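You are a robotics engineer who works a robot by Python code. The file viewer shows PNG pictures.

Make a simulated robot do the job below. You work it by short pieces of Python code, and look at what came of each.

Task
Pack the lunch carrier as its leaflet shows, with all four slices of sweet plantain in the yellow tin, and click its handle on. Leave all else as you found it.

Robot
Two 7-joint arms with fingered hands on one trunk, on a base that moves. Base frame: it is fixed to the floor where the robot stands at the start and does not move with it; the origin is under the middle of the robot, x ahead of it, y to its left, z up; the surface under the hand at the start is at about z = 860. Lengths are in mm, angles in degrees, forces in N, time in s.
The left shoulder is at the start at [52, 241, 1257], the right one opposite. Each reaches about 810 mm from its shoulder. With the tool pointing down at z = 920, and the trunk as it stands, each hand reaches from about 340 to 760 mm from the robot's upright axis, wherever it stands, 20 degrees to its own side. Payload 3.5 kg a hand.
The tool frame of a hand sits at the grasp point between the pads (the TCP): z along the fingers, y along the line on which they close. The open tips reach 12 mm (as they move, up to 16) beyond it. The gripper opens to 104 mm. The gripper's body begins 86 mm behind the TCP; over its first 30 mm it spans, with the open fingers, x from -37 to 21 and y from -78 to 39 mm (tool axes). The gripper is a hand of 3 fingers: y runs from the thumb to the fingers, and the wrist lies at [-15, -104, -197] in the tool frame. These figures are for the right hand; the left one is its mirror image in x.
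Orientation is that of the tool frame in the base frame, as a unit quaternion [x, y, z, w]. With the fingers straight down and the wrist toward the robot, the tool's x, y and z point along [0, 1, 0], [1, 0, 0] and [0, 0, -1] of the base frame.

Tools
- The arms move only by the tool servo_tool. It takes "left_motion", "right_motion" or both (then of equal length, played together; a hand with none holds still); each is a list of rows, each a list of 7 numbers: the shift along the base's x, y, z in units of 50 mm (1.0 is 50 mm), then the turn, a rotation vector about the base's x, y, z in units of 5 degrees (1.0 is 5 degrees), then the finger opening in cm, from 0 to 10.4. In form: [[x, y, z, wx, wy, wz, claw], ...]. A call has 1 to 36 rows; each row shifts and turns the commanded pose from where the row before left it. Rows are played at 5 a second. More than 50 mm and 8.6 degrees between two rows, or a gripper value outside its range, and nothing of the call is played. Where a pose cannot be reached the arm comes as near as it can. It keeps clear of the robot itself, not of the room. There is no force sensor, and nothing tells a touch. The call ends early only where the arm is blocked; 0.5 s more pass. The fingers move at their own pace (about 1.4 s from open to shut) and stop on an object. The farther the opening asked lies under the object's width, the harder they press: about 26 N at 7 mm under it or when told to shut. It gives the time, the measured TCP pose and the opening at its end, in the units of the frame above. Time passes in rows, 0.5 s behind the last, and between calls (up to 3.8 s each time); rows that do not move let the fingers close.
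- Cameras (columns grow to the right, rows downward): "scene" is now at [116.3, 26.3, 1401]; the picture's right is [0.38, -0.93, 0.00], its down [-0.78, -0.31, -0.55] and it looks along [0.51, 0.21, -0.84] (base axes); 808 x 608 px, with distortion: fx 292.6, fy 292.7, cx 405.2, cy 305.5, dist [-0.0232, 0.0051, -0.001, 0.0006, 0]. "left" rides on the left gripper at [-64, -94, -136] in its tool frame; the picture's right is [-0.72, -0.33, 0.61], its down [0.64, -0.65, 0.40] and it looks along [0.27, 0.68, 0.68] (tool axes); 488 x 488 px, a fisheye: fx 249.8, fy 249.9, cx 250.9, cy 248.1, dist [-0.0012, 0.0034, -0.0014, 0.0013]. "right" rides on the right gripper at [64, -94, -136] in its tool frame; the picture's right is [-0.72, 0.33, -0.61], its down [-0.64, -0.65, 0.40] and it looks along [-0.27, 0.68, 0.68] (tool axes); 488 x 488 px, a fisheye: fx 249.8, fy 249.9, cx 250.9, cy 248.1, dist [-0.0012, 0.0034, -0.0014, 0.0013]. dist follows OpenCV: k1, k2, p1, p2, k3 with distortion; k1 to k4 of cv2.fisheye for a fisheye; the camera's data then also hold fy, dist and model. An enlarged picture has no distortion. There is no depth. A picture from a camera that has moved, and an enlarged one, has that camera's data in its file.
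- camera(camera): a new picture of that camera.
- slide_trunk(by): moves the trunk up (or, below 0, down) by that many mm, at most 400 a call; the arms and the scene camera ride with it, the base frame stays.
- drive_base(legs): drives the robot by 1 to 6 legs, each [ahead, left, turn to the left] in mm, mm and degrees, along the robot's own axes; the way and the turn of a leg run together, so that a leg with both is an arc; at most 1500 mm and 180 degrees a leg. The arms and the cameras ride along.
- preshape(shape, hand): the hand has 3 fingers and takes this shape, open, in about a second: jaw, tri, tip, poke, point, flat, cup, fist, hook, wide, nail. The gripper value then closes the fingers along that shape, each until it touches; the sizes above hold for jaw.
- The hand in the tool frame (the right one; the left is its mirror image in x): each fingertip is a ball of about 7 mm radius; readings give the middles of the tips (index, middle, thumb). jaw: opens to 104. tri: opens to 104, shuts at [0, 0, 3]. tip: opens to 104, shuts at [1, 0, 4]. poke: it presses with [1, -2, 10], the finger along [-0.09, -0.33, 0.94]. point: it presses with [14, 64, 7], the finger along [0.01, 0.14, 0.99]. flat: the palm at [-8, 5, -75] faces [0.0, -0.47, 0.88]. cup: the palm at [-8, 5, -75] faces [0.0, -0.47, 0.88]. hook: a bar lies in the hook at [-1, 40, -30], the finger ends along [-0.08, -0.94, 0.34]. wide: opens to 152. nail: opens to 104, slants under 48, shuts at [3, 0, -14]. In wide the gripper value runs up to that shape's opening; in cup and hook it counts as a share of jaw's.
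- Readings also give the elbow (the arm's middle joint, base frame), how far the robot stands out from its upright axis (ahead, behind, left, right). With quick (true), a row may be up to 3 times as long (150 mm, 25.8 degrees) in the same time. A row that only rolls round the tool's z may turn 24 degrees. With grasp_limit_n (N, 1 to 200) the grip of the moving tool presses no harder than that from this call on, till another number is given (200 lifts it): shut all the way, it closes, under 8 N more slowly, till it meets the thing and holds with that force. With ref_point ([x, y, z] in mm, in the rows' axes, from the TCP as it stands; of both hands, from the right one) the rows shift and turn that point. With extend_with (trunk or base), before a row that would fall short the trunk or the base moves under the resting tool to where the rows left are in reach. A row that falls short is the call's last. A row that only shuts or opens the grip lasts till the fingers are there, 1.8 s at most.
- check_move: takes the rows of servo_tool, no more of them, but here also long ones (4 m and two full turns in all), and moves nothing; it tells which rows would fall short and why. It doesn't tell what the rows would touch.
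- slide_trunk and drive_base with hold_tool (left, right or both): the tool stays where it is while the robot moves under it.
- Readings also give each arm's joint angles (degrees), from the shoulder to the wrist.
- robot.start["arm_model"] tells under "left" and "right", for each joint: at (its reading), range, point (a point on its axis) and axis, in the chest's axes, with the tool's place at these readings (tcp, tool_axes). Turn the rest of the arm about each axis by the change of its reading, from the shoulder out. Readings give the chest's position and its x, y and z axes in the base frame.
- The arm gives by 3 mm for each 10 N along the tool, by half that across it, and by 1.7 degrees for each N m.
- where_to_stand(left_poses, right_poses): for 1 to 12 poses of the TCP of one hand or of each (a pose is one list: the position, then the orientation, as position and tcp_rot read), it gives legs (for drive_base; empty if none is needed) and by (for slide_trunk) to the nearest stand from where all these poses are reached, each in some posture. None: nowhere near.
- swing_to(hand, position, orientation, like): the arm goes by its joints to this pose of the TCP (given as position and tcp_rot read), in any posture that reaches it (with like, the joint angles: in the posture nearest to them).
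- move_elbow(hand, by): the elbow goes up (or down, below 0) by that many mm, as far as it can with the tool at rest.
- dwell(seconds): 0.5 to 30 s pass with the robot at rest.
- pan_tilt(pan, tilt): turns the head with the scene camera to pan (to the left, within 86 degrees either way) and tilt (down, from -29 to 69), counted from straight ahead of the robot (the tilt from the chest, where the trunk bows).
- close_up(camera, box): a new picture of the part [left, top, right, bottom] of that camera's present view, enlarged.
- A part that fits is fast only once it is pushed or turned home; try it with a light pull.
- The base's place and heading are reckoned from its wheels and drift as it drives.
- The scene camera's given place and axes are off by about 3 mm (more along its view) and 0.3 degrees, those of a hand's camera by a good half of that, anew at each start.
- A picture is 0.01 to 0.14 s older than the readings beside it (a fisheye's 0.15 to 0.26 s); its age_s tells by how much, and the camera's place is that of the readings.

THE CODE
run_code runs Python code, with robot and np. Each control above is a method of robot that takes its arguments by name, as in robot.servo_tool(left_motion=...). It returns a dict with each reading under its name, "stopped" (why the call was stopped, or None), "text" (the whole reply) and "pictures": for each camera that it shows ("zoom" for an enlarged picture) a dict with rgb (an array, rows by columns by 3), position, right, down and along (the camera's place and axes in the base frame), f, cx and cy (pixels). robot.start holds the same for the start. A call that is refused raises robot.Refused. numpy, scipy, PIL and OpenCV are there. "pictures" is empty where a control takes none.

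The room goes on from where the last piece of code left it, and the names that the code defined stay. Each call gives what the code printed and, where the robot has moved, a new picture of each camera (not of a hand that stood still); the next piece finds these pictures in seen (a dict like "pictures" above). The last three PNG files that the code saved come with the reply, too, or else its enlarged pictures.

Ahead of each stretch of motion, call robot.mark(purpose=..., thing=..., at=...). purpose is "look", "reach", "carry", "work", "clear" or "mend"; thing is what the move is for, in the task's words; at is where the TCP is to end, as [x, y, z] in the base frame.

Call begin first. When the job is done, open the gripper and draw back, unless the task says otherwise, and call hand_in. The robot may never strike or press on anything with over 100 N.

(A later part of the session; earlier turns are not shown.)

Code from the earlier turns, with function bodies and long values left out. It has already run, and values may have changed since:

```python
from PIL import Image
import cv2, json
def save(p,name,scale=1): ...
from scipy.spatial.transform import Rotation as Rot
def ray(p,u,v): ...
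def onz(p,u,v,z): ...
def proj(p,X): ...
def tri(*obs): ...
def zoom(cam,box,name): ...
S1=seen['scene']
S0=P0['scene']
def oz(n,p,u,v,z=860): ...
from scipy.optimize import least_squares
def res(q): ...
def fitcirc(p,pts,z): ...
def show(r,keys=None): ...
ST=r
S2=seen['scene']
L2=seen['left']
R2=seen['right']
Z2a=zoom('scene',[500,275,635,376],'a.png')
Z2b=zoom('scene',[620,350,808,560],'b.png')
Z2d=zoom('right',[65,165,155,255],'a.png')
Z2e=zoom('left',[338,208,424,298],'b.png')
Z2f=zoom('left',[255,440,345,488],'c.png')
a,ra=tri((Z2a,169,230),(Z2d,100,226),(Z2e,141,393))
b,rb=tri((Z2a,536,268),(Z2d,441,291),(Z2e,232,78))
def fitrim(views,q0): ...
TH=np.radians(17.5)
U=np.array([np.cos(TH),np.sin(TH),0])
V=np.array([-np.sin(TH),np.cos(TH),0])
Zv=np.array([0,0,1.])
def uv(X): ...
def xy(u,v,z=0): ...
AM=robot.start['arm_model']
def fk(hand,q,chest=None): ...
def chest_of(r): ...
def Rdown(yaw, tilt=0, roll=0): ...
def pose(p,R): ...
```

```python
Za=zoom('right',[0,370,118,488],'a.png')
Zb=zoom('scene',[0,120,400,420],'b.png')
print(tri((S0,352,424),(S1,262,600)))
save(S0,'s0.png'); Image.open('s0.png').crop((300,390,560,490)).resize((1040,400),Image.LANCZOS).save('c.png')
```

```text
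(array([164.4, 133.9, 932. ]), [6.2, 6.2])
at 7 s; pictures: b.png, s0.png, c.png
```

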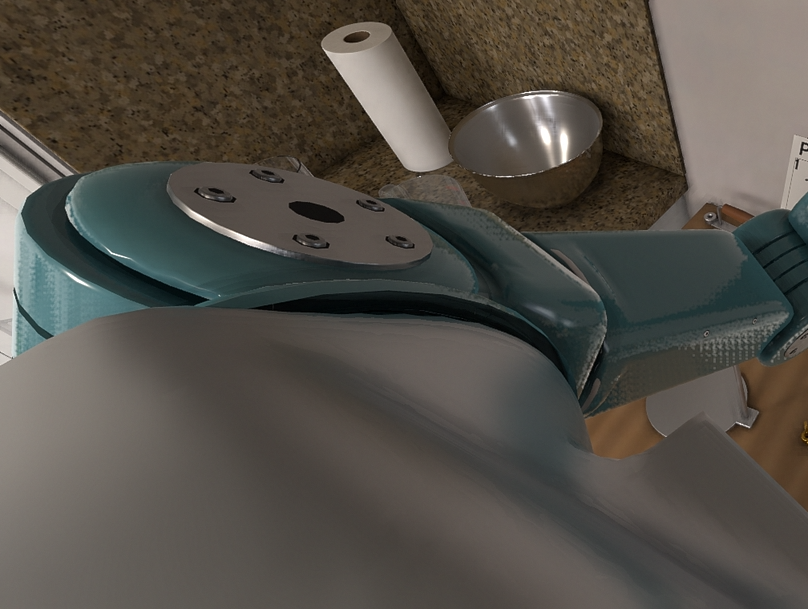

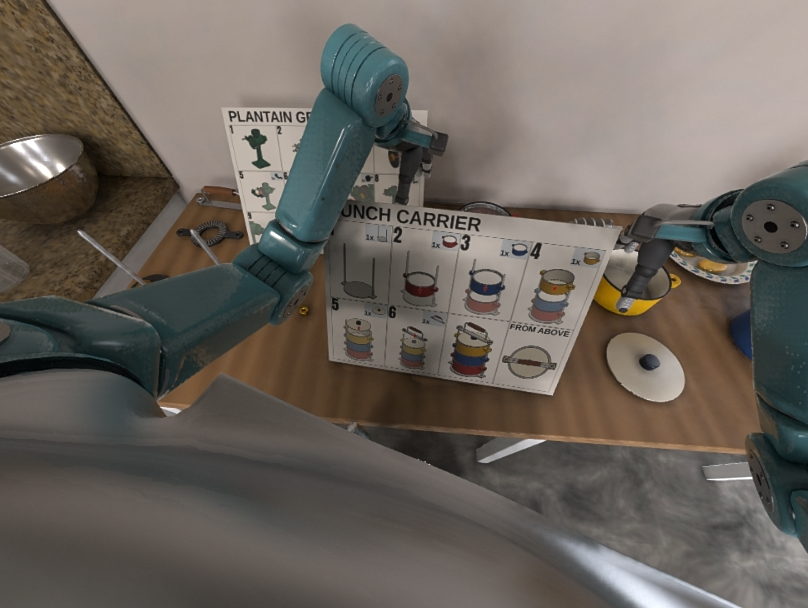

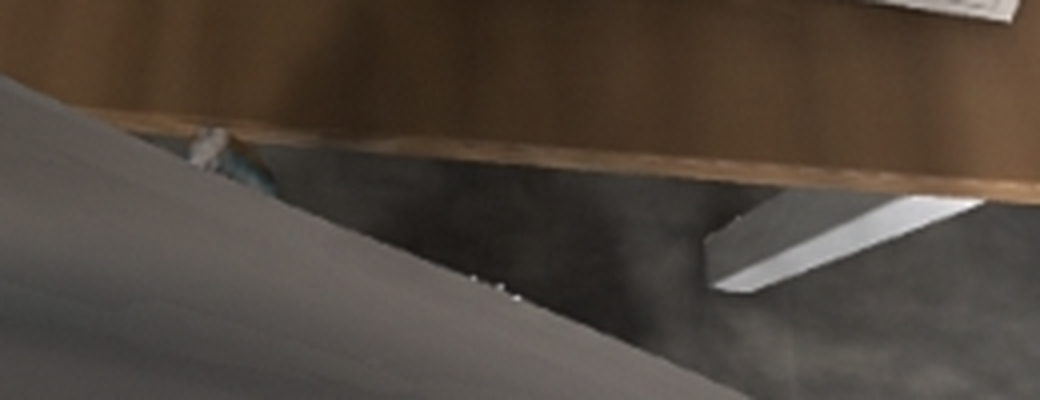

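View /workdir/runs/start0/a.png

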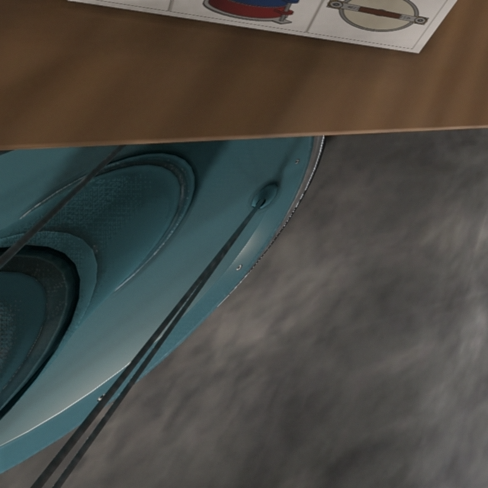

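```python
im=Image.fromarray(S1['rgb'].astype('uint8')).crop((220,420,480,608)).resize((1040,752),Image.LANCZOS); im.save('b.png')
Zc=zoom('scene',[400,400,680,608],'c.png')
```

```text
at 7 s; pictures: b.png, c.png
```

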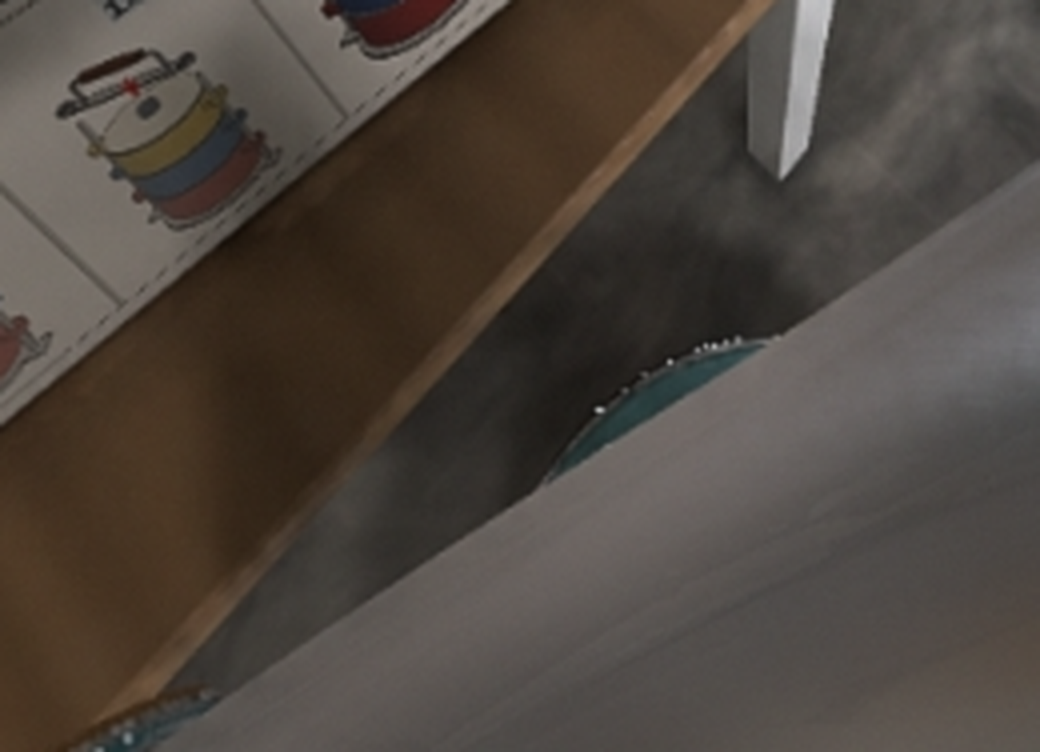

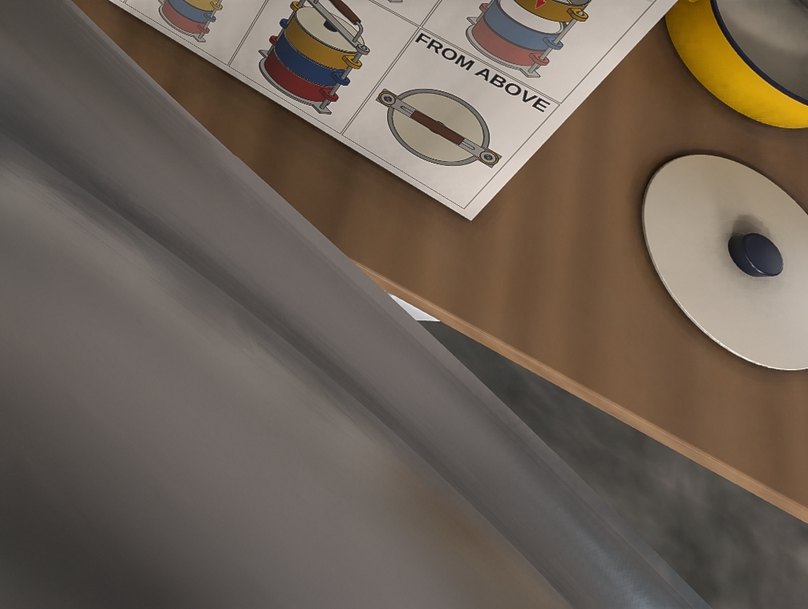

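```python
def chest_model(x,y,head,zc):
    # linear between the two read trunk heights
    s=(zc-1258.9)/(1475.6-1258.9); px=34.7+(5.9-34.7)*s; pit=np.radians(5.1+(0.53-5.1)*s)
    Rz=Rot.from_euler('z',head,degrees=True).as_matrix()
    return np.array([x,y,0])+Rz@np.array([px,2,zc]), Rz@Rot.from_euler('y',pit).as_matrix()
def ik(hand,p,R,chest,q0,w=0.02,elb=None):
    rg=np.array(AM[hand]['range']); q0=np.clip(np.array(q0,float),rg[:,0]+.5,rg[:,1]-.5)
    def res(q):
        t,Rt,pts=fk(hand,q,chest)
        o=[t-p,Rot.from_matrix(Rt@R.T).as_rotvec()*200,(q-q0)*w]
        if elb is not None: o.append([(pts[3][2]-elb)*0.05])
        return np.concatenate(o)
    s=least_squares(res,q0,bounds=(rg[:,0],rg[:,1]),max_nfev=60)
    return s.x,np.linalg.norm(s.fun[:6]),fk(hand,s.x,chest)[2]
def segd(a,b,c,d):
    t=np.linspace(0,1,25)[:,None]; P=a+(b-a)*t; e=d-c
    s=np.clip((P-c)@e/(e@e),0,1); return np.linalg.norm(P-(c+s[:,None]*e),axis=1).min()
LTL=np.array([410,283,1133.]);LTR=np.array([494,-125,1137.])
RED=np.array([691,60,900.])
for hand,stands in (('right',[(0,0,h) for h in (45,60,75)]+[(*xy(0,120)[:2],h) for h in (50,60,75)]+[(*xy(0,-150)[:2],h) for h in (50,60,75)]),('left',[(*xy(0,v)[:2],h) for v in (-200,-330) for h in (-15,-30,-45)])):
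    for st in stands:
        for zc in (1420,1476):
            ch=chest_model(*st,zc)
            q,err,pts=ik(hand,RED,Rdown(37),ch,ST[hand+'_joint angles'])
            print(hand,np.round(st),zc,'err %.1f'%err,q.round(0),'elbow',pts[3],'clr %.0f %.0f'%(segd(pts[3],pts[5],LTL,LTR),segd(pts[1],pts[3],LTL,LTR)))
c=robot.check_move(right_motion=[[2,2,-1,0,0,4,10]]); print(c['text'])
```

```text
right [ 0  0 45] 1420 err 0.0 [ 27.  32. -17.  51.  38. -37.  -0.] elbow [ 396.7 -156.9 1196.2] clr 17 118
right [ 0  0 45] 1476 err 5.1 [ 41.  22.  -9.  12.  54. -21. -38.] elbow [ 406.9  -81.1 1279.3] clr 60 162
right [ 0  0 60] 1420 err 0.0 [ -1.  41.   5.  68.  39. -37.   7.] elbow [ 407.  -173.4 1193.3] clr 17 114
right [ 0  0 60] 1476 err 0.1 [  9.  40. -10.  47.  49. -24.  -0.] elbow [ 416.4 -137.9 1249.2] clr 49 137
right [ 0  0 75] 1420 err 0.0 [-21.  30.  39.  75.  42. -41.  -6.] elbow [ 382.6 -144.8 1178.8] clr 6 121
right [ 0  0 75] 1476 err 0.0 [-20.  53.  -8.  57.  46. -11.  32.] elbow [ 458.3 -135.6 1293.9] clr 79 161
right [-36. 114.  50.] 1420 err 0.0 [ 13.  39.   9.  49.  55. -39. -29.] elbow [ 363.8  -80.  1197.9] clr 16 134
right [-36. 114.  50.] 1476 err 6.7 [ 32.  34.  14.  12.  66. -29. -65.] elbow [ 394.4  -16.4 1280. ] clr 61 163
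right [-36. 114.  60.] 1420 err 0.0 [ -4.  38.  31.  56.  55. -42. -31.] elbow [ 357.9  -71.1 1188. ] clr 10 133
right [-36. 114.  60.] 1476 err 0.1 [ 10.  38.  26.  29.  67. -33. -55.] elbow [ 384.1  -24.9 1252.9] clr 48 146
right [-36. 114.  75.] 1420 err 0.0 [-19.  30.  60.  59.  58. -47. -42.] elbow [ 350.7  -32.8 1182.5] clr 7 130
right [-36. 114.  75.] 1476 err 0.1 [-12.  35.  54.  36.  70. -37. -60.] elbow [ 378.9   -4.2 1244.6] clr 44 140
right [  45. -143.   50.] 1420 err 0.0 [ 33.  24. -25.  49.  20. -39.  23.] elbow [ 442.6 -211.7 1193.8] clr 27 116
right [  45. -143.   50.] 1476 err 8.3 [ 45.  14. -29.  12.  30. -17.   9.] elbow [ 433.9 -143.4 1280.4] clr 64 157
right [  45. -143.   60.] 1420 err 0.0 [ 18.  34. -15.  64.  20. -43.  30.] elbow [ 457.9 -228.8 1183.1] clr 35 119
right [  45. -143.   60.] 1476 err 0.0 [ 26.  29. -22.  41.  22. -28.  26.] elbow [ 450.9 -187.2 1242.8] clr 53 130
right [  45. -143.   75.] 1420 err 0.0 [ -7.  35.  13.  77.  20. -44.  28.] elbow [ 455.1 -229.5 1175.8] clr 33 118
right [  45. -143.   75.] 1476 err 0.0 [ -1.  38.  -1.  60.  20. -31.  35.] elbow [ 465.5 -205.3 1236. ] clr 54 131
left [  60. -191.  -15.] 1420 err 0.0 [ 31.  17. -15.  51. -12. -58.  65.] elbow [ 338.1   69.3 1180.4] clr 7 122
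left [  60. -191.  -15.] 1476 err 5.5 [ 45.  11. -27.  12. -13. -35.  79.] elbow [ 378.7   23.7 1280. ] clr 54 167
left [  60. -191.  -30.] 1420 err 0.0 [ 10.  23.   8.  71. -11. -64.  62.] elbow [ 331.8   74.4 1151.3] clr 10 120
left [  60. -191.  -30.] 1476 err 0.0 [ 16.  24.  -1.  52. -12. -52.  71.] elbow [ 351.9   63.9 1217.9] clr 26 131
left [  60. -191.  -45.] 1420 err 0.0 [ -6.  18.  36.  83. -10. -63.  54.] elbow [ 323.6   43.3 1137.1] clr 18 133
left [  60. -191.  -45.] 1476 err 0.0 [ -4.  22.  26.  67. -11. -53.  65.] elbow [ 341.6   50.  1200.6] clr 16 131
left [  99. -315.  -15.] 1420 err 0.0 [ 18.  25.   2.  62.  -4. -55.  50.] elbow [ 327.     8.3 1165.1] clr 6 140
left [  99. -315.  -15.] 1476 err 0.0 [ 26.  24.  -8.  38.  -6. -39.  58.] elbow [ 357.1   -8.3 1237.8] clr 32 151
left [  99. -315.  -30.] 1420 err 0.0 [ -1.  23.  29.  76.  -3. -56.  43.] elbow [ 323.9  -12.2 1146.8] clr 16 144
left [  99. -315.  -30.] 1476 err 0.0 [  2.  27.  19.  58.  -4. -44.  53.] elbow [ 343.7   -8.8 1211.6] clr 19 145
left [  99. -315.  -45.] 1420 err 0.0 [-14.  17.  55.  82.   2. -54.  34.] elbow [ 328.3  -47.9 1142.8] clr 18 147
left [  99. -315.  -45.] 1476 err 0.0 [-14.  21.  46.  66.  -0. -42.  44.] elbow [ 344.4  -37.6 1204.9] clr 15 146
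every row is in reach
right fingertips at the last pose, as now bent (base frame): [[632.0, -34.0, 1242.0], [639.0, -50.0, 1241.0], [524.0, -80.0, 1243.0]]
at 7 s; pictures: scene
```

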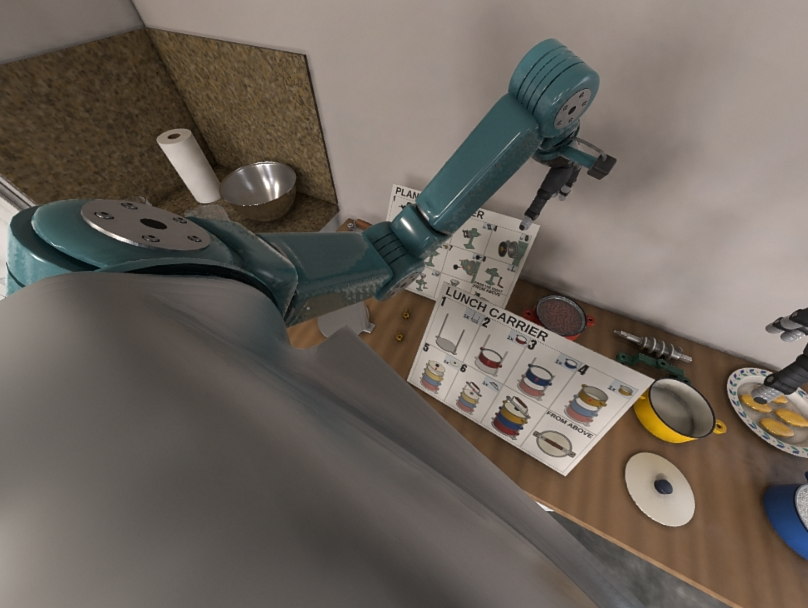

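```python
def fore(pts): # forearm axis ends
    d=(pts[5]-pts[4]); d/=np.linalg.norm(d); return pts[4]-d*80,pts[5]
for st in [(0,0,70),(0,0,78),(*xy(0,-60)[:2],72),(*xy(0,-60)[:2],80)]:
  for yaw in (37,47):
    for elb in (1250,1300,1350):
        ch=chest_model(*st,1476)
        q,err,pts=ik('right',RED,Rdown(yaw),ch,[-10,50,-10,55,40,-20,20],w=0.005,elb=elb)
        print(np.round(st),yaw,'err %.1f'%err,q.round(0),'elbow',pts[3],'clr %.0f'%(segd(*fore(pts),LTL,LTR)))
FR=np.array([268.5,528.8,0])
for v0,h in ((200,72),(200,55),(250,45),(300,45),(350,35)):
    ch=chest_model(*xy(0,v0)[:2],h,1476); q=[20,30,-20,90,20,-70,0]
    for z in (1210,1080,905):
        q,err,pts=ik('right',FR+[0,0,z],Rdown(22),ch,q)
        print(v0,h,z,'err %.1f'%err,q.round(0),'elbow',uv(pts[3]),'clr %.0f'%(segd(*fore(pts),LTL,LTR)))
```

```text
[ 0  0 70] 37 err 0.0 [-10.  41.   9.  55.  49. -24.   1.] elbow [ 418.  -139.1 1250.3] clr 42
[ 0  0 70] 37 err 0.0 [ -6.  57. -28.  55.  40. -10.  45.] elbow [ 466.2 -136.6 1299.4] clr 86
[ 0  0 70] 37 err 0.0 [ 28.  66. -95.  55. -45. -12. 166.] elbow [ 503.8  -86.5 1343.1] clr 117
[ 0  0 70] 47 err 0.0 [ -8.  41.  12.  50.  71. -26. -31.] elbow [ 421.1 -131.4 1250.2] clr 45
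[ 0  0 70] 47 err 0.0 [ -4.  57. -28.  50. 106.  -9. -29.] elbow [ 467.1 -131.7 1298.5] clr 91
[ 0  0 70] 47 err 0.1 [  3.  62. -49.  50. 164.  -3. -74.] elbow [ 482.2 -120.  1315.3] clr 105
[ 0  0 78] 37 err 0.0 [-22.  37.  24.  58.  54. -24.  -5.] elbow [ 412.  -128.8 1250.3] clr 41
[ 0  0 78] 37 err 0.0 [-26.  53.  -4.  58.  44.  -9.  36.] elbow [ 461.5 -129.9 1299.8] clr 84
[ 0  0 78] 37 err 0.0 [ -7.  69. -58.  58. -52. -12. 168.] elbow [ 506.   -81.9 1345.4] clr 118
[ 0  0 78] 47 err 0.0 [-20.  37.  27.  53.  74. -27. -36.] elbow [ 416.3 -121.  1250.2] clr 44
[ 0  0 78] 47 err 0.0 [-25.  53.  -4.  53. 110. -10. -38.] elbow [ 462.9 -124.7 1298.5] clr 89
[ 0  0 78] 47 err 0.1 [-22.  59. -20.  53. 164.  -5. -79.] elbow [ 480.  -114.2 1316.3] clr 104
[ 18. -57.  72.] 37 err 0.0 [ -8.  42.   1.  59.  34. -25.  23.] elbow [ 443.6 -173.1 1250.1] clr 49
[ 18. -57.  72.] 37 err 0.0 [ -1.  57. -35.  59.  22. -16.  68.] elbow [ 492.2 -163.6 1299. ] clr 94
[ 18. -57.  72.] 37 err 0.0 [ 32.  65. -96.  59. -18. -15. 141.] elbow [ 525.  -112.9 1342.9] clr 122
[ 18. -57.  72.] 47 err 0.0 [ -7.  42.   4.  55.  56. -24.  -9.] elbow [ 445.  -169.5 1250.3] clr 52
[ 18. -57.  72.] 47 err 0.0 [ -0.  58. -35.  55.  53.  -9.  29.] elbow [ 493.  -162.1 1299.6] clr 100
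[ 18. -57.  72.] 47 err 0.1 [ 32.  65. -97.  55. -56. -10. 172.] elbow [ 524.1 -113.3 1341.1] clr 129
[ 18. -57.  80.] 37 err 0.0 [-21.  38.  18.  63.  37. -24.  18.] elbow [ 437.2 -165.7 1250.2] clr 47
[ 18. -57.  80.] 37 err 0.0 [-23.  54.  -9.  63.  21. -15.  64.] elbow [ 488.  -159.6 1299.3] clr 92
[ 18. -57.  80.] 37 err 0.0 [ -0.  69. -62.  63. -24. -16. 143.] elbow [ 528.8 -108.7 1345.8] clr 123
[ 18. -57.  80.] 47 err 0.0 [-20.  38.  20.  59.  59. -24. -14.] elbow [ 439.4 -161.7 1250.3] clr 50
[ 18. -57.  80.] 47 err 0.0 [-22.  55.  -9.  59.  57.  -8.  20.] elbow [ 489.3 -157.7 1300.1] clr 98
[ 18. -57.  80.] 47 err 0.0 [  0.  69. -63.  59. -61. -11. 172.] elbow [ 528.1 -108.6 1344.4] clr 130
200 72 1210 err 0.0 [  20.  -12.  -13.  120.  -45. -115.   36.] elbow [ 226.3  223.4 1208.1] clr 271
200 72 1080 err 0.0 [  6.  -9. -12. 108. -40. -94.  51.] elbow [ 198.3  162.4 1183.7] clr 268
200 72 905 err 0.0 [  6.  -5. -13.  73. -40. -66.  75.] elbow [ 215.7  149.5 1180.4] clr 245
200 55 1210 err 0.1 [  64.   16.  -72.  103.   29. -115.  100.] elbow [ 414.   146.  1349.9] clr 214
200 55 1080 err 0.0 [ 54.  15. -81.  91.  19. -99. 104.] elbow [ 389.   132.2 1300.3] clr 165
200 55 905 err 0.0 [ 43.   2. -89.  51.   9. -69. 109.] elbow [ 316.2  163.5 1251.4] clr 169
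250 45 1210 err 0.1 [  59.   11.  -69.  105.   22. -115.   90.] elbow [ 380.   141.3 1325.7] clr 199
250 45 1080 err 0.0 [ 49.  12. -78.  93.  12. -98.  95.] elbow [ 352.3  123.4 1279.8] clr 165
250 45 905 err 0.0 [ 39.   1. -85.  54.   3. -67. 102.] elbow [ 290.4  157.8 1240.2] clr 184
300 45 1210 err 0.1 [  61.   22.  -72.  116.   28. -115.   96.] elbow [ 400.1  143.4 1339.3] clr 207
300 45 1080 err 0.0 [ 51.  22. -83. 104.  16. -98. 100.] elbow [ 372.7  127.5 1292.4] clr 165
300 45 905 err 0.0 [ 39.  12. -91.  69.   4. -70. 107.] elbow [ 316.3  157.5 1241.4] clr 164
350 35 1210 err 0.1 [  51.   16.  -63.  117.   18. -115.   79.] elbow [ 340.5  144.6 1296.9] clr 193
350 35 1080 err 0.0 [ 41.  19. -73. 105.   7. -96.  84.] elbow [ 305.8  121.3 1257.1] clr 182
350 35 905 err 0.0 [ 32.  11. -80.  70.  -4. -66.  93.] elbow [ 260.1  152.7 1221.9] clr 204
at 7 s; pictures: none, as the robot has not moved
```

```python
robot.mark(purpose='reach',thing='red tin',at=[691,60,900])
r=robot.drive_base(legs=[[0,0,70]]); show(r)
r=robot.preshape(shape='wide',hand='right'); show(r,['right'])
r=robot.pan_tilt(pan=-30,tilt=55); ST=r
```

```text
stopped None
t 10.0
left_position [-8.2, 567.4, 1296.5]
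left_tcp_rot [0.159, 0.987, 0.0, 0.0]
left_grip_width 103.8
left_fingertips [[-6.2, 57.4, 2.5], [11.0, 59.5, 4.4], [-0.5, -58.5, 2.3]]
left_joint angles [47.5, 11.0, -17.8, 101.8, 14.1, -107.5, 20.5]
left_elbow [-191.8, 335.9, 1291.8]
right_position [302.1, 407.3, 1293.8]
right_tcp_rot [0.158, 0.988, 0.0, 0.001]
right_grip_width 103.6
right_fingertips [[6.2, 58.3, 3.5], [-11.3, 59.0, 4.2], [-0.1, -58.7, 2.0]]
right_joint angles [45.8, 17.8, -27.6, 115.5, 21.3, -113.3, 35.1]
right_elbow [384.0, 132.8, 1291.8]
robot x, y, heading [-1.2, -0.8, 71.8]
chest position [1.4, 3.2, 1476.3]
chest axes [[0.3136, 0.9495, -0.0088], [-0.9496, 0.3136, -0.0002], [0.0025, 0.0085, 1.0]]
stands out [612.0, 240.0, 351.0, 387.0]
trunk travel left (down, up) [-570.0, 184.0]
head pan, tilt [45.0, 55.1]
stopped None
right_position [303.5, 405.8, 1293.8]
right_tcp_rot [0.158, 0.987, 0.0, 0.0]
right_grip_width 149.8
right_fingertips [[5.8, 81.4, -13.4], [-10.9, 82.5, -11.7], [1.6, -83.0, -14.3]]
right_joint angles [45.8, 17.8, -27.6, 115.5, 21.4, -113.2, 35.1]
right_elbow [384.0, 132.8, 1291.8]
at 13 s; pictures: scene, right, left
```

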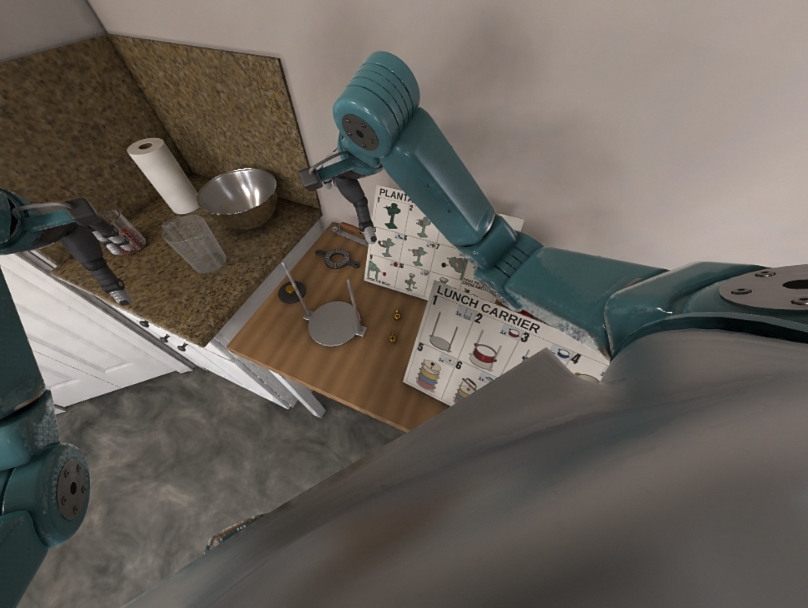

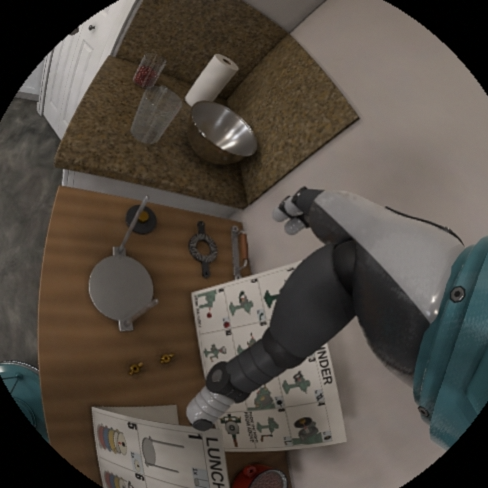

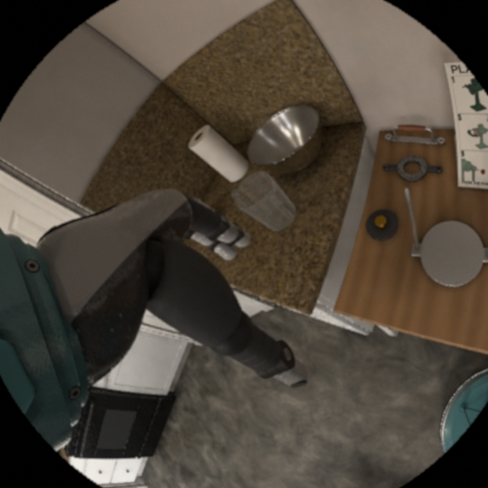

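```python
S3=seen['scene'];L3=seen['left'];R3=seen['right']
Z3a=zoom('scene',[255,250,390,351],'a.png')
Z3b=zoom('right',[55,190,205,340],'b.png')
Z3c=zoom('left',[378,180,488,290],'c.png')
```

```text
at 13 s; pictures: a.png, b.png, c.png
```

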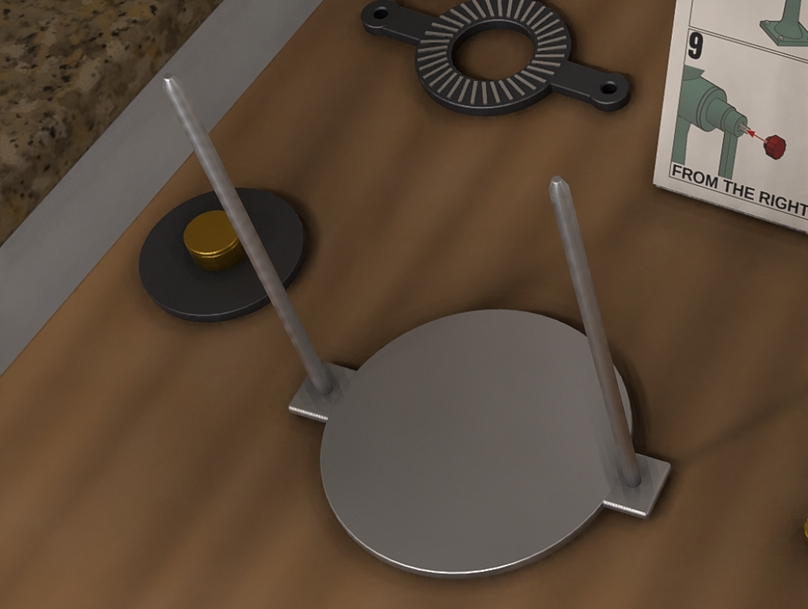

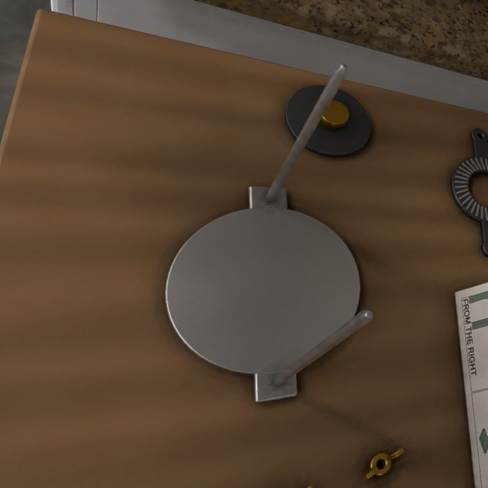

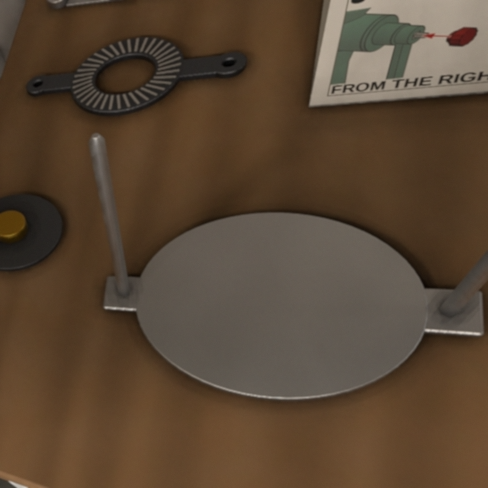

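```python
Z3d=zoom('scene',[290,150,425,251],'a.png')
Z3e=zoom('right',[195,210,277,292],'b.png')
Z3f=zoom('left',[375,105,457,187],'c.png')
```

```text
at 13 s; pictures: a.png, b.png, c.png
```

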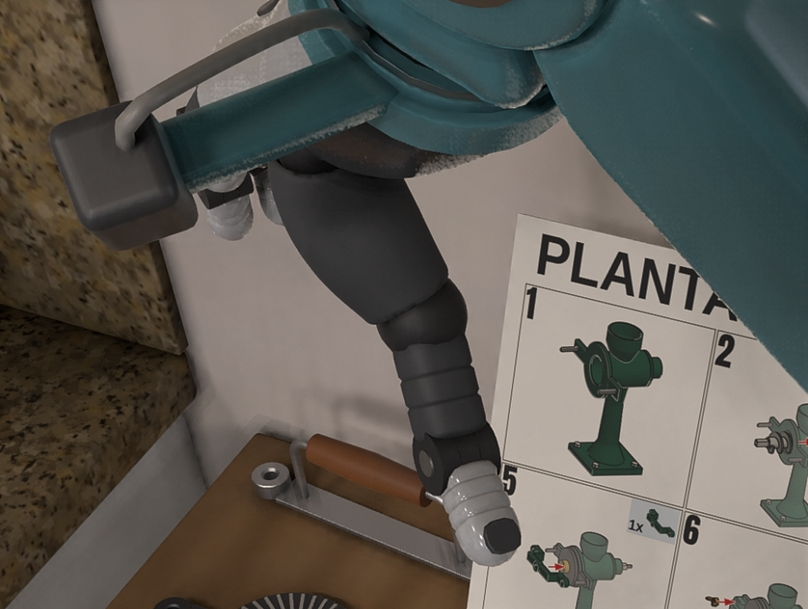

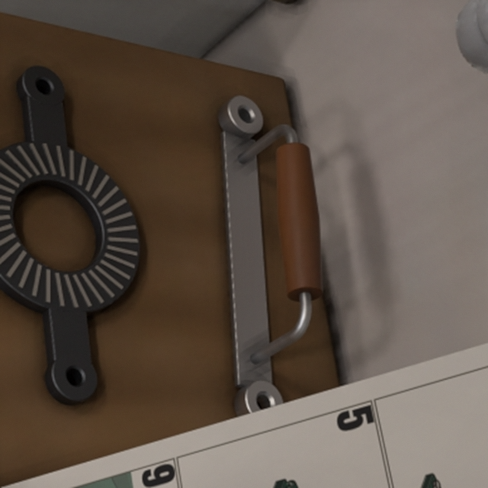

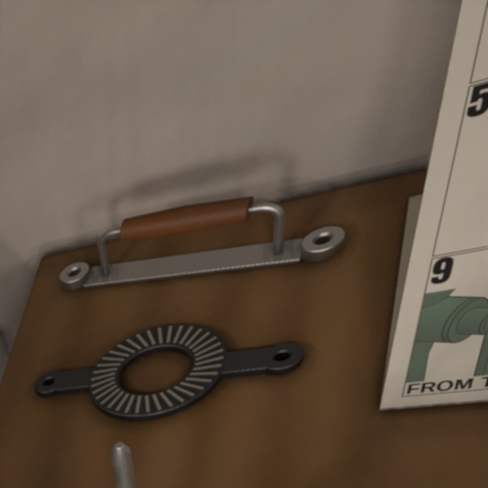

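```python
print('tipL',tri((Z3a,169,78),(Z3b,343,67),(Z3c,96,136),(Z3f,119,444)))
print('tipR',tri((Z3a,557,180),(Z3b,370,315)))
print('baseL',tri((Z3a,325,386),(Z3b,271,198),(Z3c,124,290)))
print('baseR',tri((Z3a,630,481),(Z3b,279,379),(Z3c,451,307)))
print('tab corners',tri((Z3a,290,405),(Z3b,250,187),(Z3c,104,306)),tri((Z3a,670,462),(Z3b,297,394),(Z3c,482,291)),tri((Z3a,647,512),(Z3b,257,401),(Z3c,483,331)))
print('handle L',tri((Z3d,271,475),(Z3e,245,114),(Z3f,75,271)))
print('handle R',tri((Z3e,263,401),(Z3f,324,238)))
print('grip L',tri((Z3d,312,447),(Z3e,292,146),(Z3f,122,229)),'grip R',tri((Z3d,427,490),(Z3e,305,294),(Z3f,250,208)))
print('ring holes',tri((Z3a,381,13),(Z3e,44,86),(Z3f,48,381),(Z3c,38,84)),tri((Z3a,608,88),(Z3e,76,376),(Z3f,283,355),(Z3c,229,62)))
print('table corner',tri((Z3d,258,432),(Z3e,284,77),(Z3f,42,255)))
for n in 'left','right':
    R=Rot.from_quat(ST[n+'_tcp_rot']).as_matrix(); p=seen[n]
    print(n,R.T@(p['position']-np.array(ST[n+'_position'])),(R.T@np.stack([p['right'],p['down'],p['along']],1)).round(3).tolist())
print(ST['right_position'],ST['robot x, y, heading'])
```

```text
tipL (array([ 226.2,  607.8, 1100.3]), [2.2, 2.3, 0.6, 0.7])
tipR (array([ 292.6,  444.5, 1109.1]), [0.4, 0.4])
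baseL (array([227.4, 609.3, 867.7]), [2.7, 2.0, 1.7])
baseR (array([294.4, 449.9, 868.9]), [1.1, 0.4, 0.9])
tab corners (array([207.7, 613.9, 866.6]), [3.5, 3.1, 2.3]) (array([313.8, 442.9, 866.5]), [3.4, 1.7, 2.4]) (array([286.3, 431.2, 866.8]), [3.2, 2.5, 2.0])
handle L (array([537.5, 849.4, 867.8]), [3.6, 3.2, 0.8])
handle R (array([572.4, 679.4, 866.2]), [1.0, 1.0])
grip L (array([545.1, 807.1, 909.1]), [3.3, 2.7, 0.7]) grip R (array([564.2, 723.4, 908.8]), [4.6, 3.0, 1.8])
ring holes (array([420.2, 805.7, 861.6]), [4.1, 3.0, 0.8, 1.2]) (array([469. , 654.3, 863.9]), [3.8, 2.2, 0.9, 1.2])
table corner (array([568.8, 903.8, 853.9]), [3.7, 3.5, 0.6])
left [ -63.3  -93.7 -137.1] [[-0.718, 0.642, 0.269], [-0.327, -0.652, 0.684], [0.614, 0.403, 0.678]]
right [  64.   -94.9 -136.9] [[-0.719, -0.64, -0.271], [0.326, -0.654, 0.682], [-0.614, 0.402, 0.679]]
[303.5, 405.8, 1293.8] [-1.2, -0.8, 71.8]
at 13 s; pictures: none, as the robot has not moved
```

```python
from scipy.spatial.transform import Slerp
def cur(hand): return np.array(ST[hand+'_position'],float),Rot.from_quat(ST[hand+'_tcp_rot']).as_matrix()
def mkrows(p0,R0,g0,wps,step=38.,astep=6.5,blend=40.,nmin=2,ease=True):
    # wps: list of (pos,R,grip_mm); corners are rounded by smoothing
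    P=[np.array(p0,float)]+[np.array(w[0],float) for w in wps]; Rs=[R0]+[w[1] for w in wps]; G=[g0]+[w[2] for w in wps]
    L=[max(np.linalg.norm(P[i+1]-P[i])/step,np.degrees(Rot.from_matrix(Rs[i+1]@Rs[i].T).magnitude())/astep,1e-3) for i in range(len(wps))]
    S=np.concatenate([[0],np.cumsum(L)]); T=S[-1]
    sl=Slerp(S,Rot.from_matrix(np.array(Rs)))
    n=max(nmin,int(np.ceil(T+(1.5 if ease else 0))))
    if ease and n>=4:
        w=np.ones(n); w[0]=.55; w[-1]=.35; w[-2]=.75
    else: w=np.ones(n)
    s=np.concatenate([[0],np.cumsum(w)])/w.sum()*T; s[-1]=T
    P=np.array(P)
    def at(x): return np.array([np.interp(x,S,P[:,k]) for k in range(3)])
    pts=[]
    for x in s:
        h=min(blend/step,x,T-x)
        pts.append(np.mean([at(y) for y in np.linspace(x-h,x+h,9)],0))
    RR=sl(np.clip(s,0,T)); rows=[]
    for i in range(1,n+1):
        rows.append([*((pts[i]-pts[i-1])/50),*(np.degrees((RR[i]*RR[i-1].inv()).as_rotvec())/5),float(np.interp(s[i],S,G))/10])
    return [[float(x) for x in r] for r in rows]
GRIP={'left':104,'right':152}
def plan(hand,wps,**k):
    p,R=cur(hand); return mkrows(p,R,GRIP[hand],wps,**k)
def check(hand,wps,**k):
    rows=plan(hand,wps,**k); c=robot.check_move(**{hand+'_motion':rows}); print(len(rows),'rows:',c['text']); return c
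def go(hand,wps,extra=None,hold=0,**k):
    global ST
    rows=plan(hand,wps,**k); rows+=[[0,0,0,0,0,0,rows[-1][6]]]*hold
    r=robot.servo_tool(**{hand+'_motion':rows},**(extra or {})); ST=r; GRIP[hand]=wps[-1][2]
    p,R=cur(hand)
    print('stopped',r['stopped'],'| pos',p,'err',p-np.array(wps[-1][0]),'rot err',np.degrees(Rot.from_matrix(R@wps[-1][1].T).as_rotvec()),'grip',r[hand+'_grip_width'],'\n joints',r[hand+'_joint angles'],'elbow',r[hand+'_elbow'],'tips',r[hand+'_fingertips'],'chest',r['chest position'])
    return r
W=[([560,160,1250],Rdown(50),152),([691,60,1190],Rdown(37),152),([691,60,1060],Rdown(37),152)]
c=check('right',W); print(c.keys())
```

```text
19 rows: every row is in reach
right fingertips at the last pose, as now bent (base frame): [[752.0, 114.0, 1074.0], [763.0, 101.0, 1073.0], [623.0, 9.0, 1076.0]]
dict_keys(['stopped', 'text', 'every row is in reach', 'right fingertips at the last pose, as now bent (base frame)', 'pictures'])
at 13 s; pictures: scene
```

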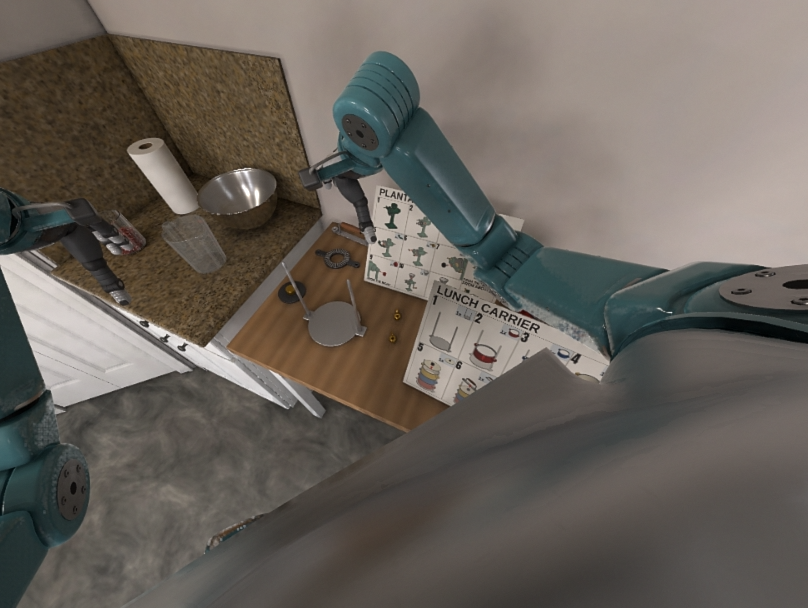

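```python
robot.mark(purpose='reach',thing='red tin',at=[691,60,900])
r=go('right',[([560,160,1250],Rdown(50),152),([691,60,1190],Rdown(37),152),([691,60,1090],Rdown(37),152)])
def armclr(hand='right'):
    pts=fk(hand,ST[hand+'_joint angles'],chest_of(ST))[2]
    print('forearm/upper clr to leaflet top %.0f %.0f'%(segd(*fore(pts),LTL,LTR),segd(pts[1],pts[3],LTL,LTR)))
armclr()
```

```text
stopped None | pos [ 689.    58.9 1091.4] err [-2.  -1.1  1.4] rot err [ 0.1 -0.2 -0.2] grip 151.7 
 joints [-27.7, 39.4, 42.8, 98.2, 41.0, -60.9, 10.6] elbow [403.2, -202.3, 1270.9] tips [[5.2, 81.8, -13.4], [-10.9, 82.6, -13.2], [0.0, -83.8, -14.9]] chest [1.7, 3.1, 1475.8]
forearm/upper clr to leaflet top 129 177
at 17 s; pictures: scene, right
```

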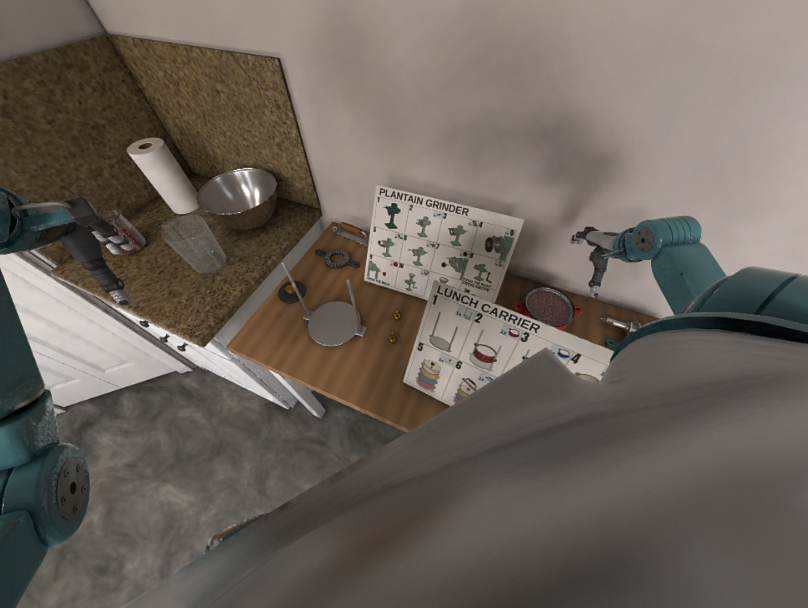

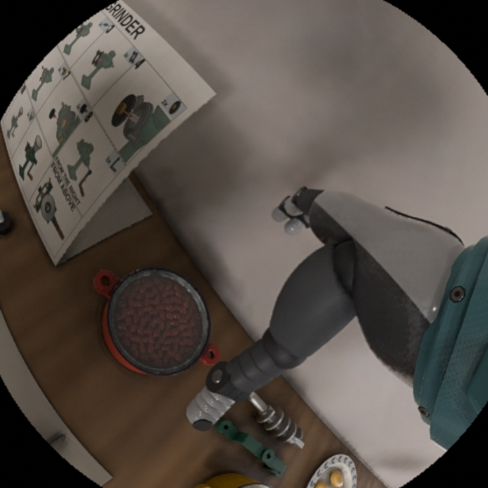

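```python
R4=seen['right'];S4=seen['scene']
Z4a=zoom('right',[88,252,226,390],'a.png')
Z4b=zoom('scene',[490,215,635,335],'b.png')
```

```text
at 17 s; pictures: a.png, b.png
```

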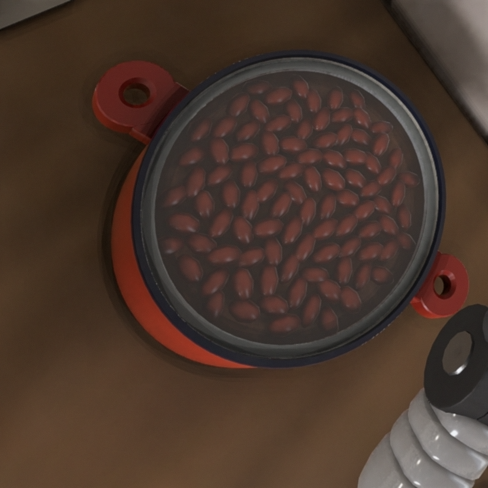

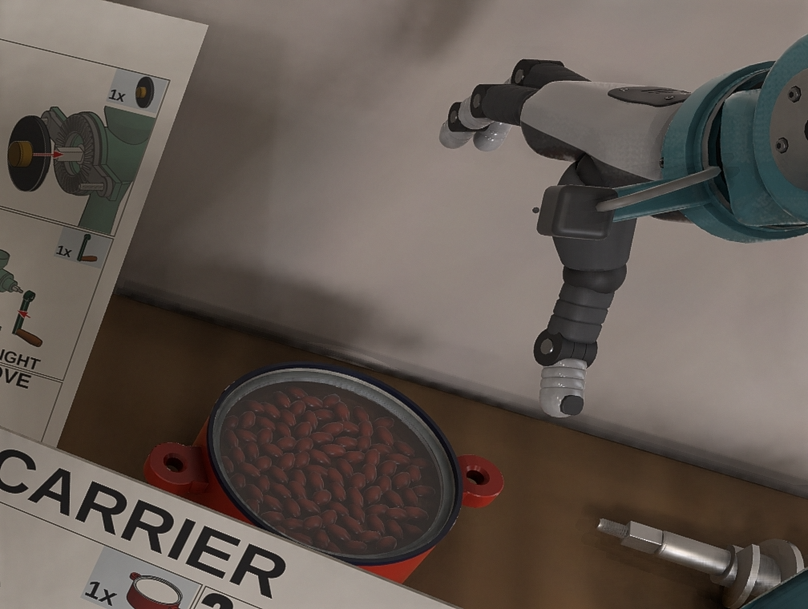

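```python
a,ra=tri((Z4a,135,92),(Z4b,174,464)); b,rb=tri((Z4a,445,286),(Z4b,479,475)); print(a,ra,b,rb,(a+b)/2,np.linalg.norm(a-b))
for z in (918,922,926):
    a=onz(Z4a,135,92,z);b=onz(Z4a,445,286,z);print(z,a,b,(a+b)/2,np.linalg.norm(a-b),np.degrees(np.arctan2(*(a-b)[[1,0]])))
rim=[(131,222),(446,205),(300,50),(275,367),(165,118),(400,85),(165,305),(405,311),(215,72),(340,352)]
for z in (926,930,934): print(z,fitcirc(Z4a,rim,z))
print('base',fitcirc(Z4a,[(111,240),(120,190),(120,290),(150,335),(200,361),(240,368)],860))
p,R=cur('right')
X,rr=tri((Z4b,547,348),(R4,217,377));print('thumb joint cap',R.T@(X-p),rr)
X,rr=tri((Z4b,572,405),(R4,203,424));print('thumb nail',R.T@(X-p),rr)
X,rr=tri((Z4b,595,275),(R4,286,348));print('thumb knuckle',R.T@(X-p),rr)
X,rr=tri((Z4b,455,117),(R4,290,207));print('index joint cap',R.T@(X-p),rr)
X,rr=tri((Z4b,478,102),(R4,303,194));print('index mid joint',R.T@(X-p),rr)
X,rr=tri((Z4b,452,138),(R4,279,216));print('index tip',R.T@(X-p),rr)
def overlay(p,curves,name,scale=2):
    im=cv2.resize(np.ascontiguousarray(p['rgb'].astype('uint8')),None,fx=scale,fy=scale,interpolation=cv2.INTER_CUBIC)
    for c in curves:
        for q in proj(p,c):
            if np.all(np.isfinite(q)) and np.abs(q).max()<5000: cv2.circle(im,(int(round((q[0]+.5)*scale-.5)),int(round((q[1]+.5)*scale-.5))),1,(0,255,0),-1)
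    Image.fromarray(im).save(name)
def circ(c,r,n=60,R=np.eye(3)):
    t=np.linspace(0,2*np.pi,n,endpoint=False); return np.array(c,float)+r*np.stack([np.cos(t),np.sin(t),0*t],1)@R.T
Z4c=zoom('right',[170,170,360,440],'b.png')
```

```text
[634.8 137.  926.8] [1.0, 1.0] [736.8   5.1 932.1] [3.1, 3.1] [685.8  71.  929.5] 166.84838116871984
918 [636.9 140.4 918. ] [743.6   5.8 918. ] [690.3  73.1 918. ] 171.76736731211142 128.43296789083436
922 [636.1 139.3 922. ] [741.5   6.5 922. ] [688.8  72.9 922. ] 169.5351728051314 128.43296789083436
926 [635.3 138.2 926. ] [739.3   7.1 926. ] [687.3  72.6 926. ] 167.30297829815143 128.43296789083436
926 (array([692.8,  73.9,  70.5]), array([ 0.9, -0.6, -1.1,  0.5,  0.2,  0.9, -0.9,  0.9,  0.1, -0.9]))
930 (array([691.3,  73.7,  69.5]), array([ 0.8, -0.6, -1.1,  0.5,  0.2,  0.9, -0.8,  0.9,  0.1, -0.9]))
934 (array([689.7,  73.5,  68.6]), array([ 0.8, -0.6, -1. ,  0.5,  0.2,  0.9, -0.8,  0.8,  0.1, -0.9]))
base (array([694.1,  74.1,  71.5]), array([-0.1,  0. , -0. ,  0.3, -0.4,  0.2]))
thumb joint cap [ 10.5 -67.7 -35.6] [3.0, 3.0]
thumb nail [  0.4 -89.5 -23.9] [3.4, 3.4]
thumb knuckle [ -6.1 -44.  -55.4] [3.1, 3.1]
index joint cap [  6.   86.9 -26.6] [1.3, 1.3]
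index mid joint [ 16.   62.3 -57.3] [1.7, 1.7]
index tip [  8.6  75.5 -21.2] [2.7, 2.7]
at 17 s; pictures: b.png
```

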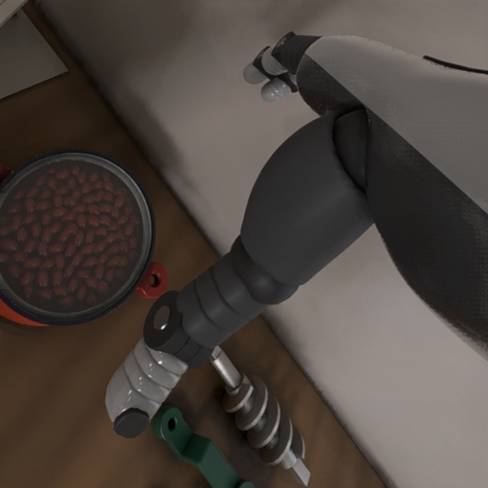

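```python
def rectify(p,origin,ex,ey,xr,yr,s=4,grid=10,name=None,marks=()):
    xs=np.arange(xr[0],xr[1],1/s); ys=np.arange(yr[0],yr[1],1/s)
    X,Y=np.meshgrid(xs,ys); P=np.array(origin,float)+X.reshape(-1,1)*np.array(ex)+Y.reshape(-1,1)*np.array(ey)
    q=proj(p,P).reshape(X.shape+(2,)).astype('float32')
    im=cv2.remap(np.ascontiguousarray(p['rgb'].astype('uint8')),q[...,0],q[...,1],cv2.INTER_CUBIC)
    im=np.clip(255*(im/255.)**0.7,0,255).astype('uint8'); ov=im.copy()
    if grid:
        for g in np.arange(np.ceil(xr[0]/grid)*grid,xr[1],grid):
            i=int((g-xr[0])*s); cv2.line(ov,(i,0),(i,im.shape[0]),(0,255,255),1)
        for g in np.arange(np.ceil(yr[0]/grid)*grid,yr[1],grid):
            i=int((g-yr[0])*s); cv2.line(ov,(0,i),(im.shape[1],i),(0,255,255),1)
        im=cv2.addWeighted(im,.8,ov,.2,0)
        for g in np.arange(np.ceil(xr[0]/grid/2)*grid*2,xr[1],grid*2): cv2.putText(im,'%d'%g,(int((g-xr[0])*s)+2,12),0,.4,(255,255,0),1)
        for g in np.arange(np.ceil(yr[0]/grid/2)*grid*2,yr[1],grid*2): cv2.putText(im,'%d'%g,(2,int((g-yr[0])*s)-2),0,.4,(255,255,0),1)
    for m in marks: cv2.circle(im,(int((m[0]-xr[0])*s),int((m[1]-yr[0])*s)),int(m[2]*s),(255,0,0),1)
    if name: Image.fromarray(im).save(name)
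    return im
p,R=cur('right')
Z4d=zoom('right',[255,170,345,260],'c.png')
rectify(Z4c,p,R[:,1],R[:,2],(-110,-20),(-80,10),s=8,name='a.png',marks=[(-83.8,-14.9,7)])
rectify(Z4d,p+R[:,0]*5,R[:,1],R[:,2],(20,110),(-80,10),s=8,name='b.png',marks=[(81.8,-13.4,7)]);
```

```text
at 17 s; pictures: c.png, a.png, b.png
```

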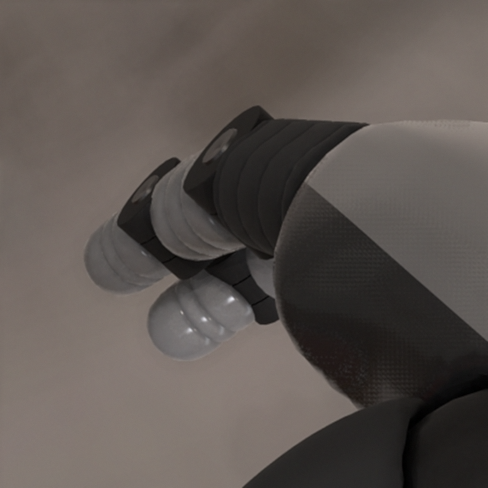

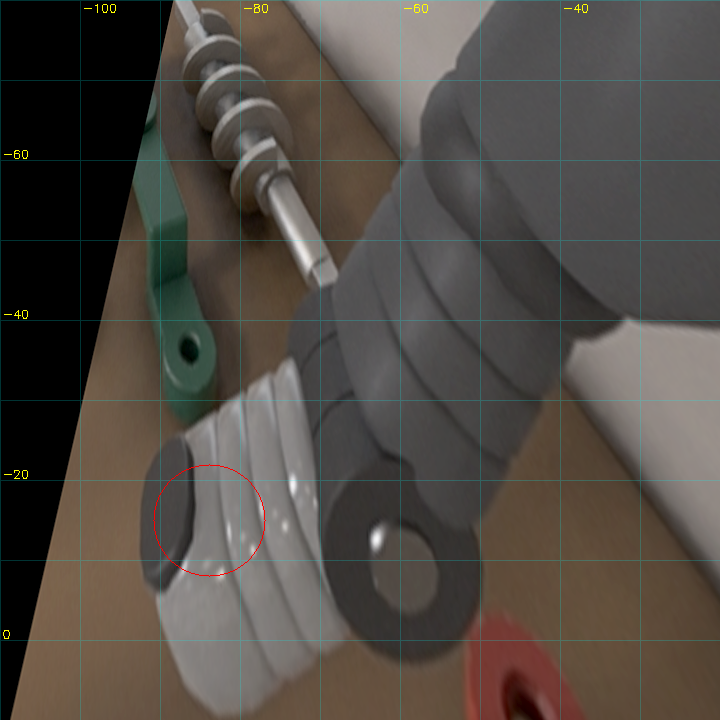

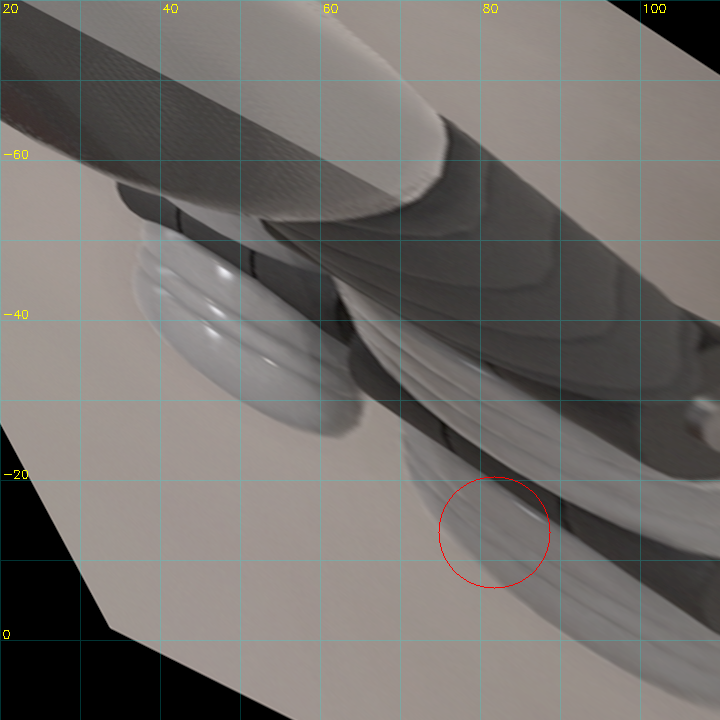

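```python
def zoomb(cam,box,name,sc=1,gam=0.7):
    p=robot.close_up(camera=cam,box=[int(b) for b in box])['pictures']['zoom']
    im=np.clip(255*(p['rgb']/255.)**gam,0,255).astype('uint8')
    im=Image.fromarray(im)
    if sc!=1: im=im.resize((int(im.width*sc),int(im.height*sc)),Image.LANCZOS)
    im.save(name); return p
Z4e=zoomb('right',[145,295,227,377],'a.png',2)
Z4f=zoomb('right',[88,258,170,340],'b.png',2)
Z4g=zoomb('scene',[510,275,590,335],'c.png',1)
Rt=Rot.from_quat([0.707,0.707,0,0]).as_matrix()
o,d=ray(R2,218,355); o=Rt.T@(o-np.array([481.3,-158.4,1294.3])); d=Rt.T@d; print('jaw thumb joint',o+d*(9-o[0])/d[0])
```

```text
jaw thumb joint [  9.  -56.  -23.6]
at 17 s; pictures: a.png, b.png, c.png
```

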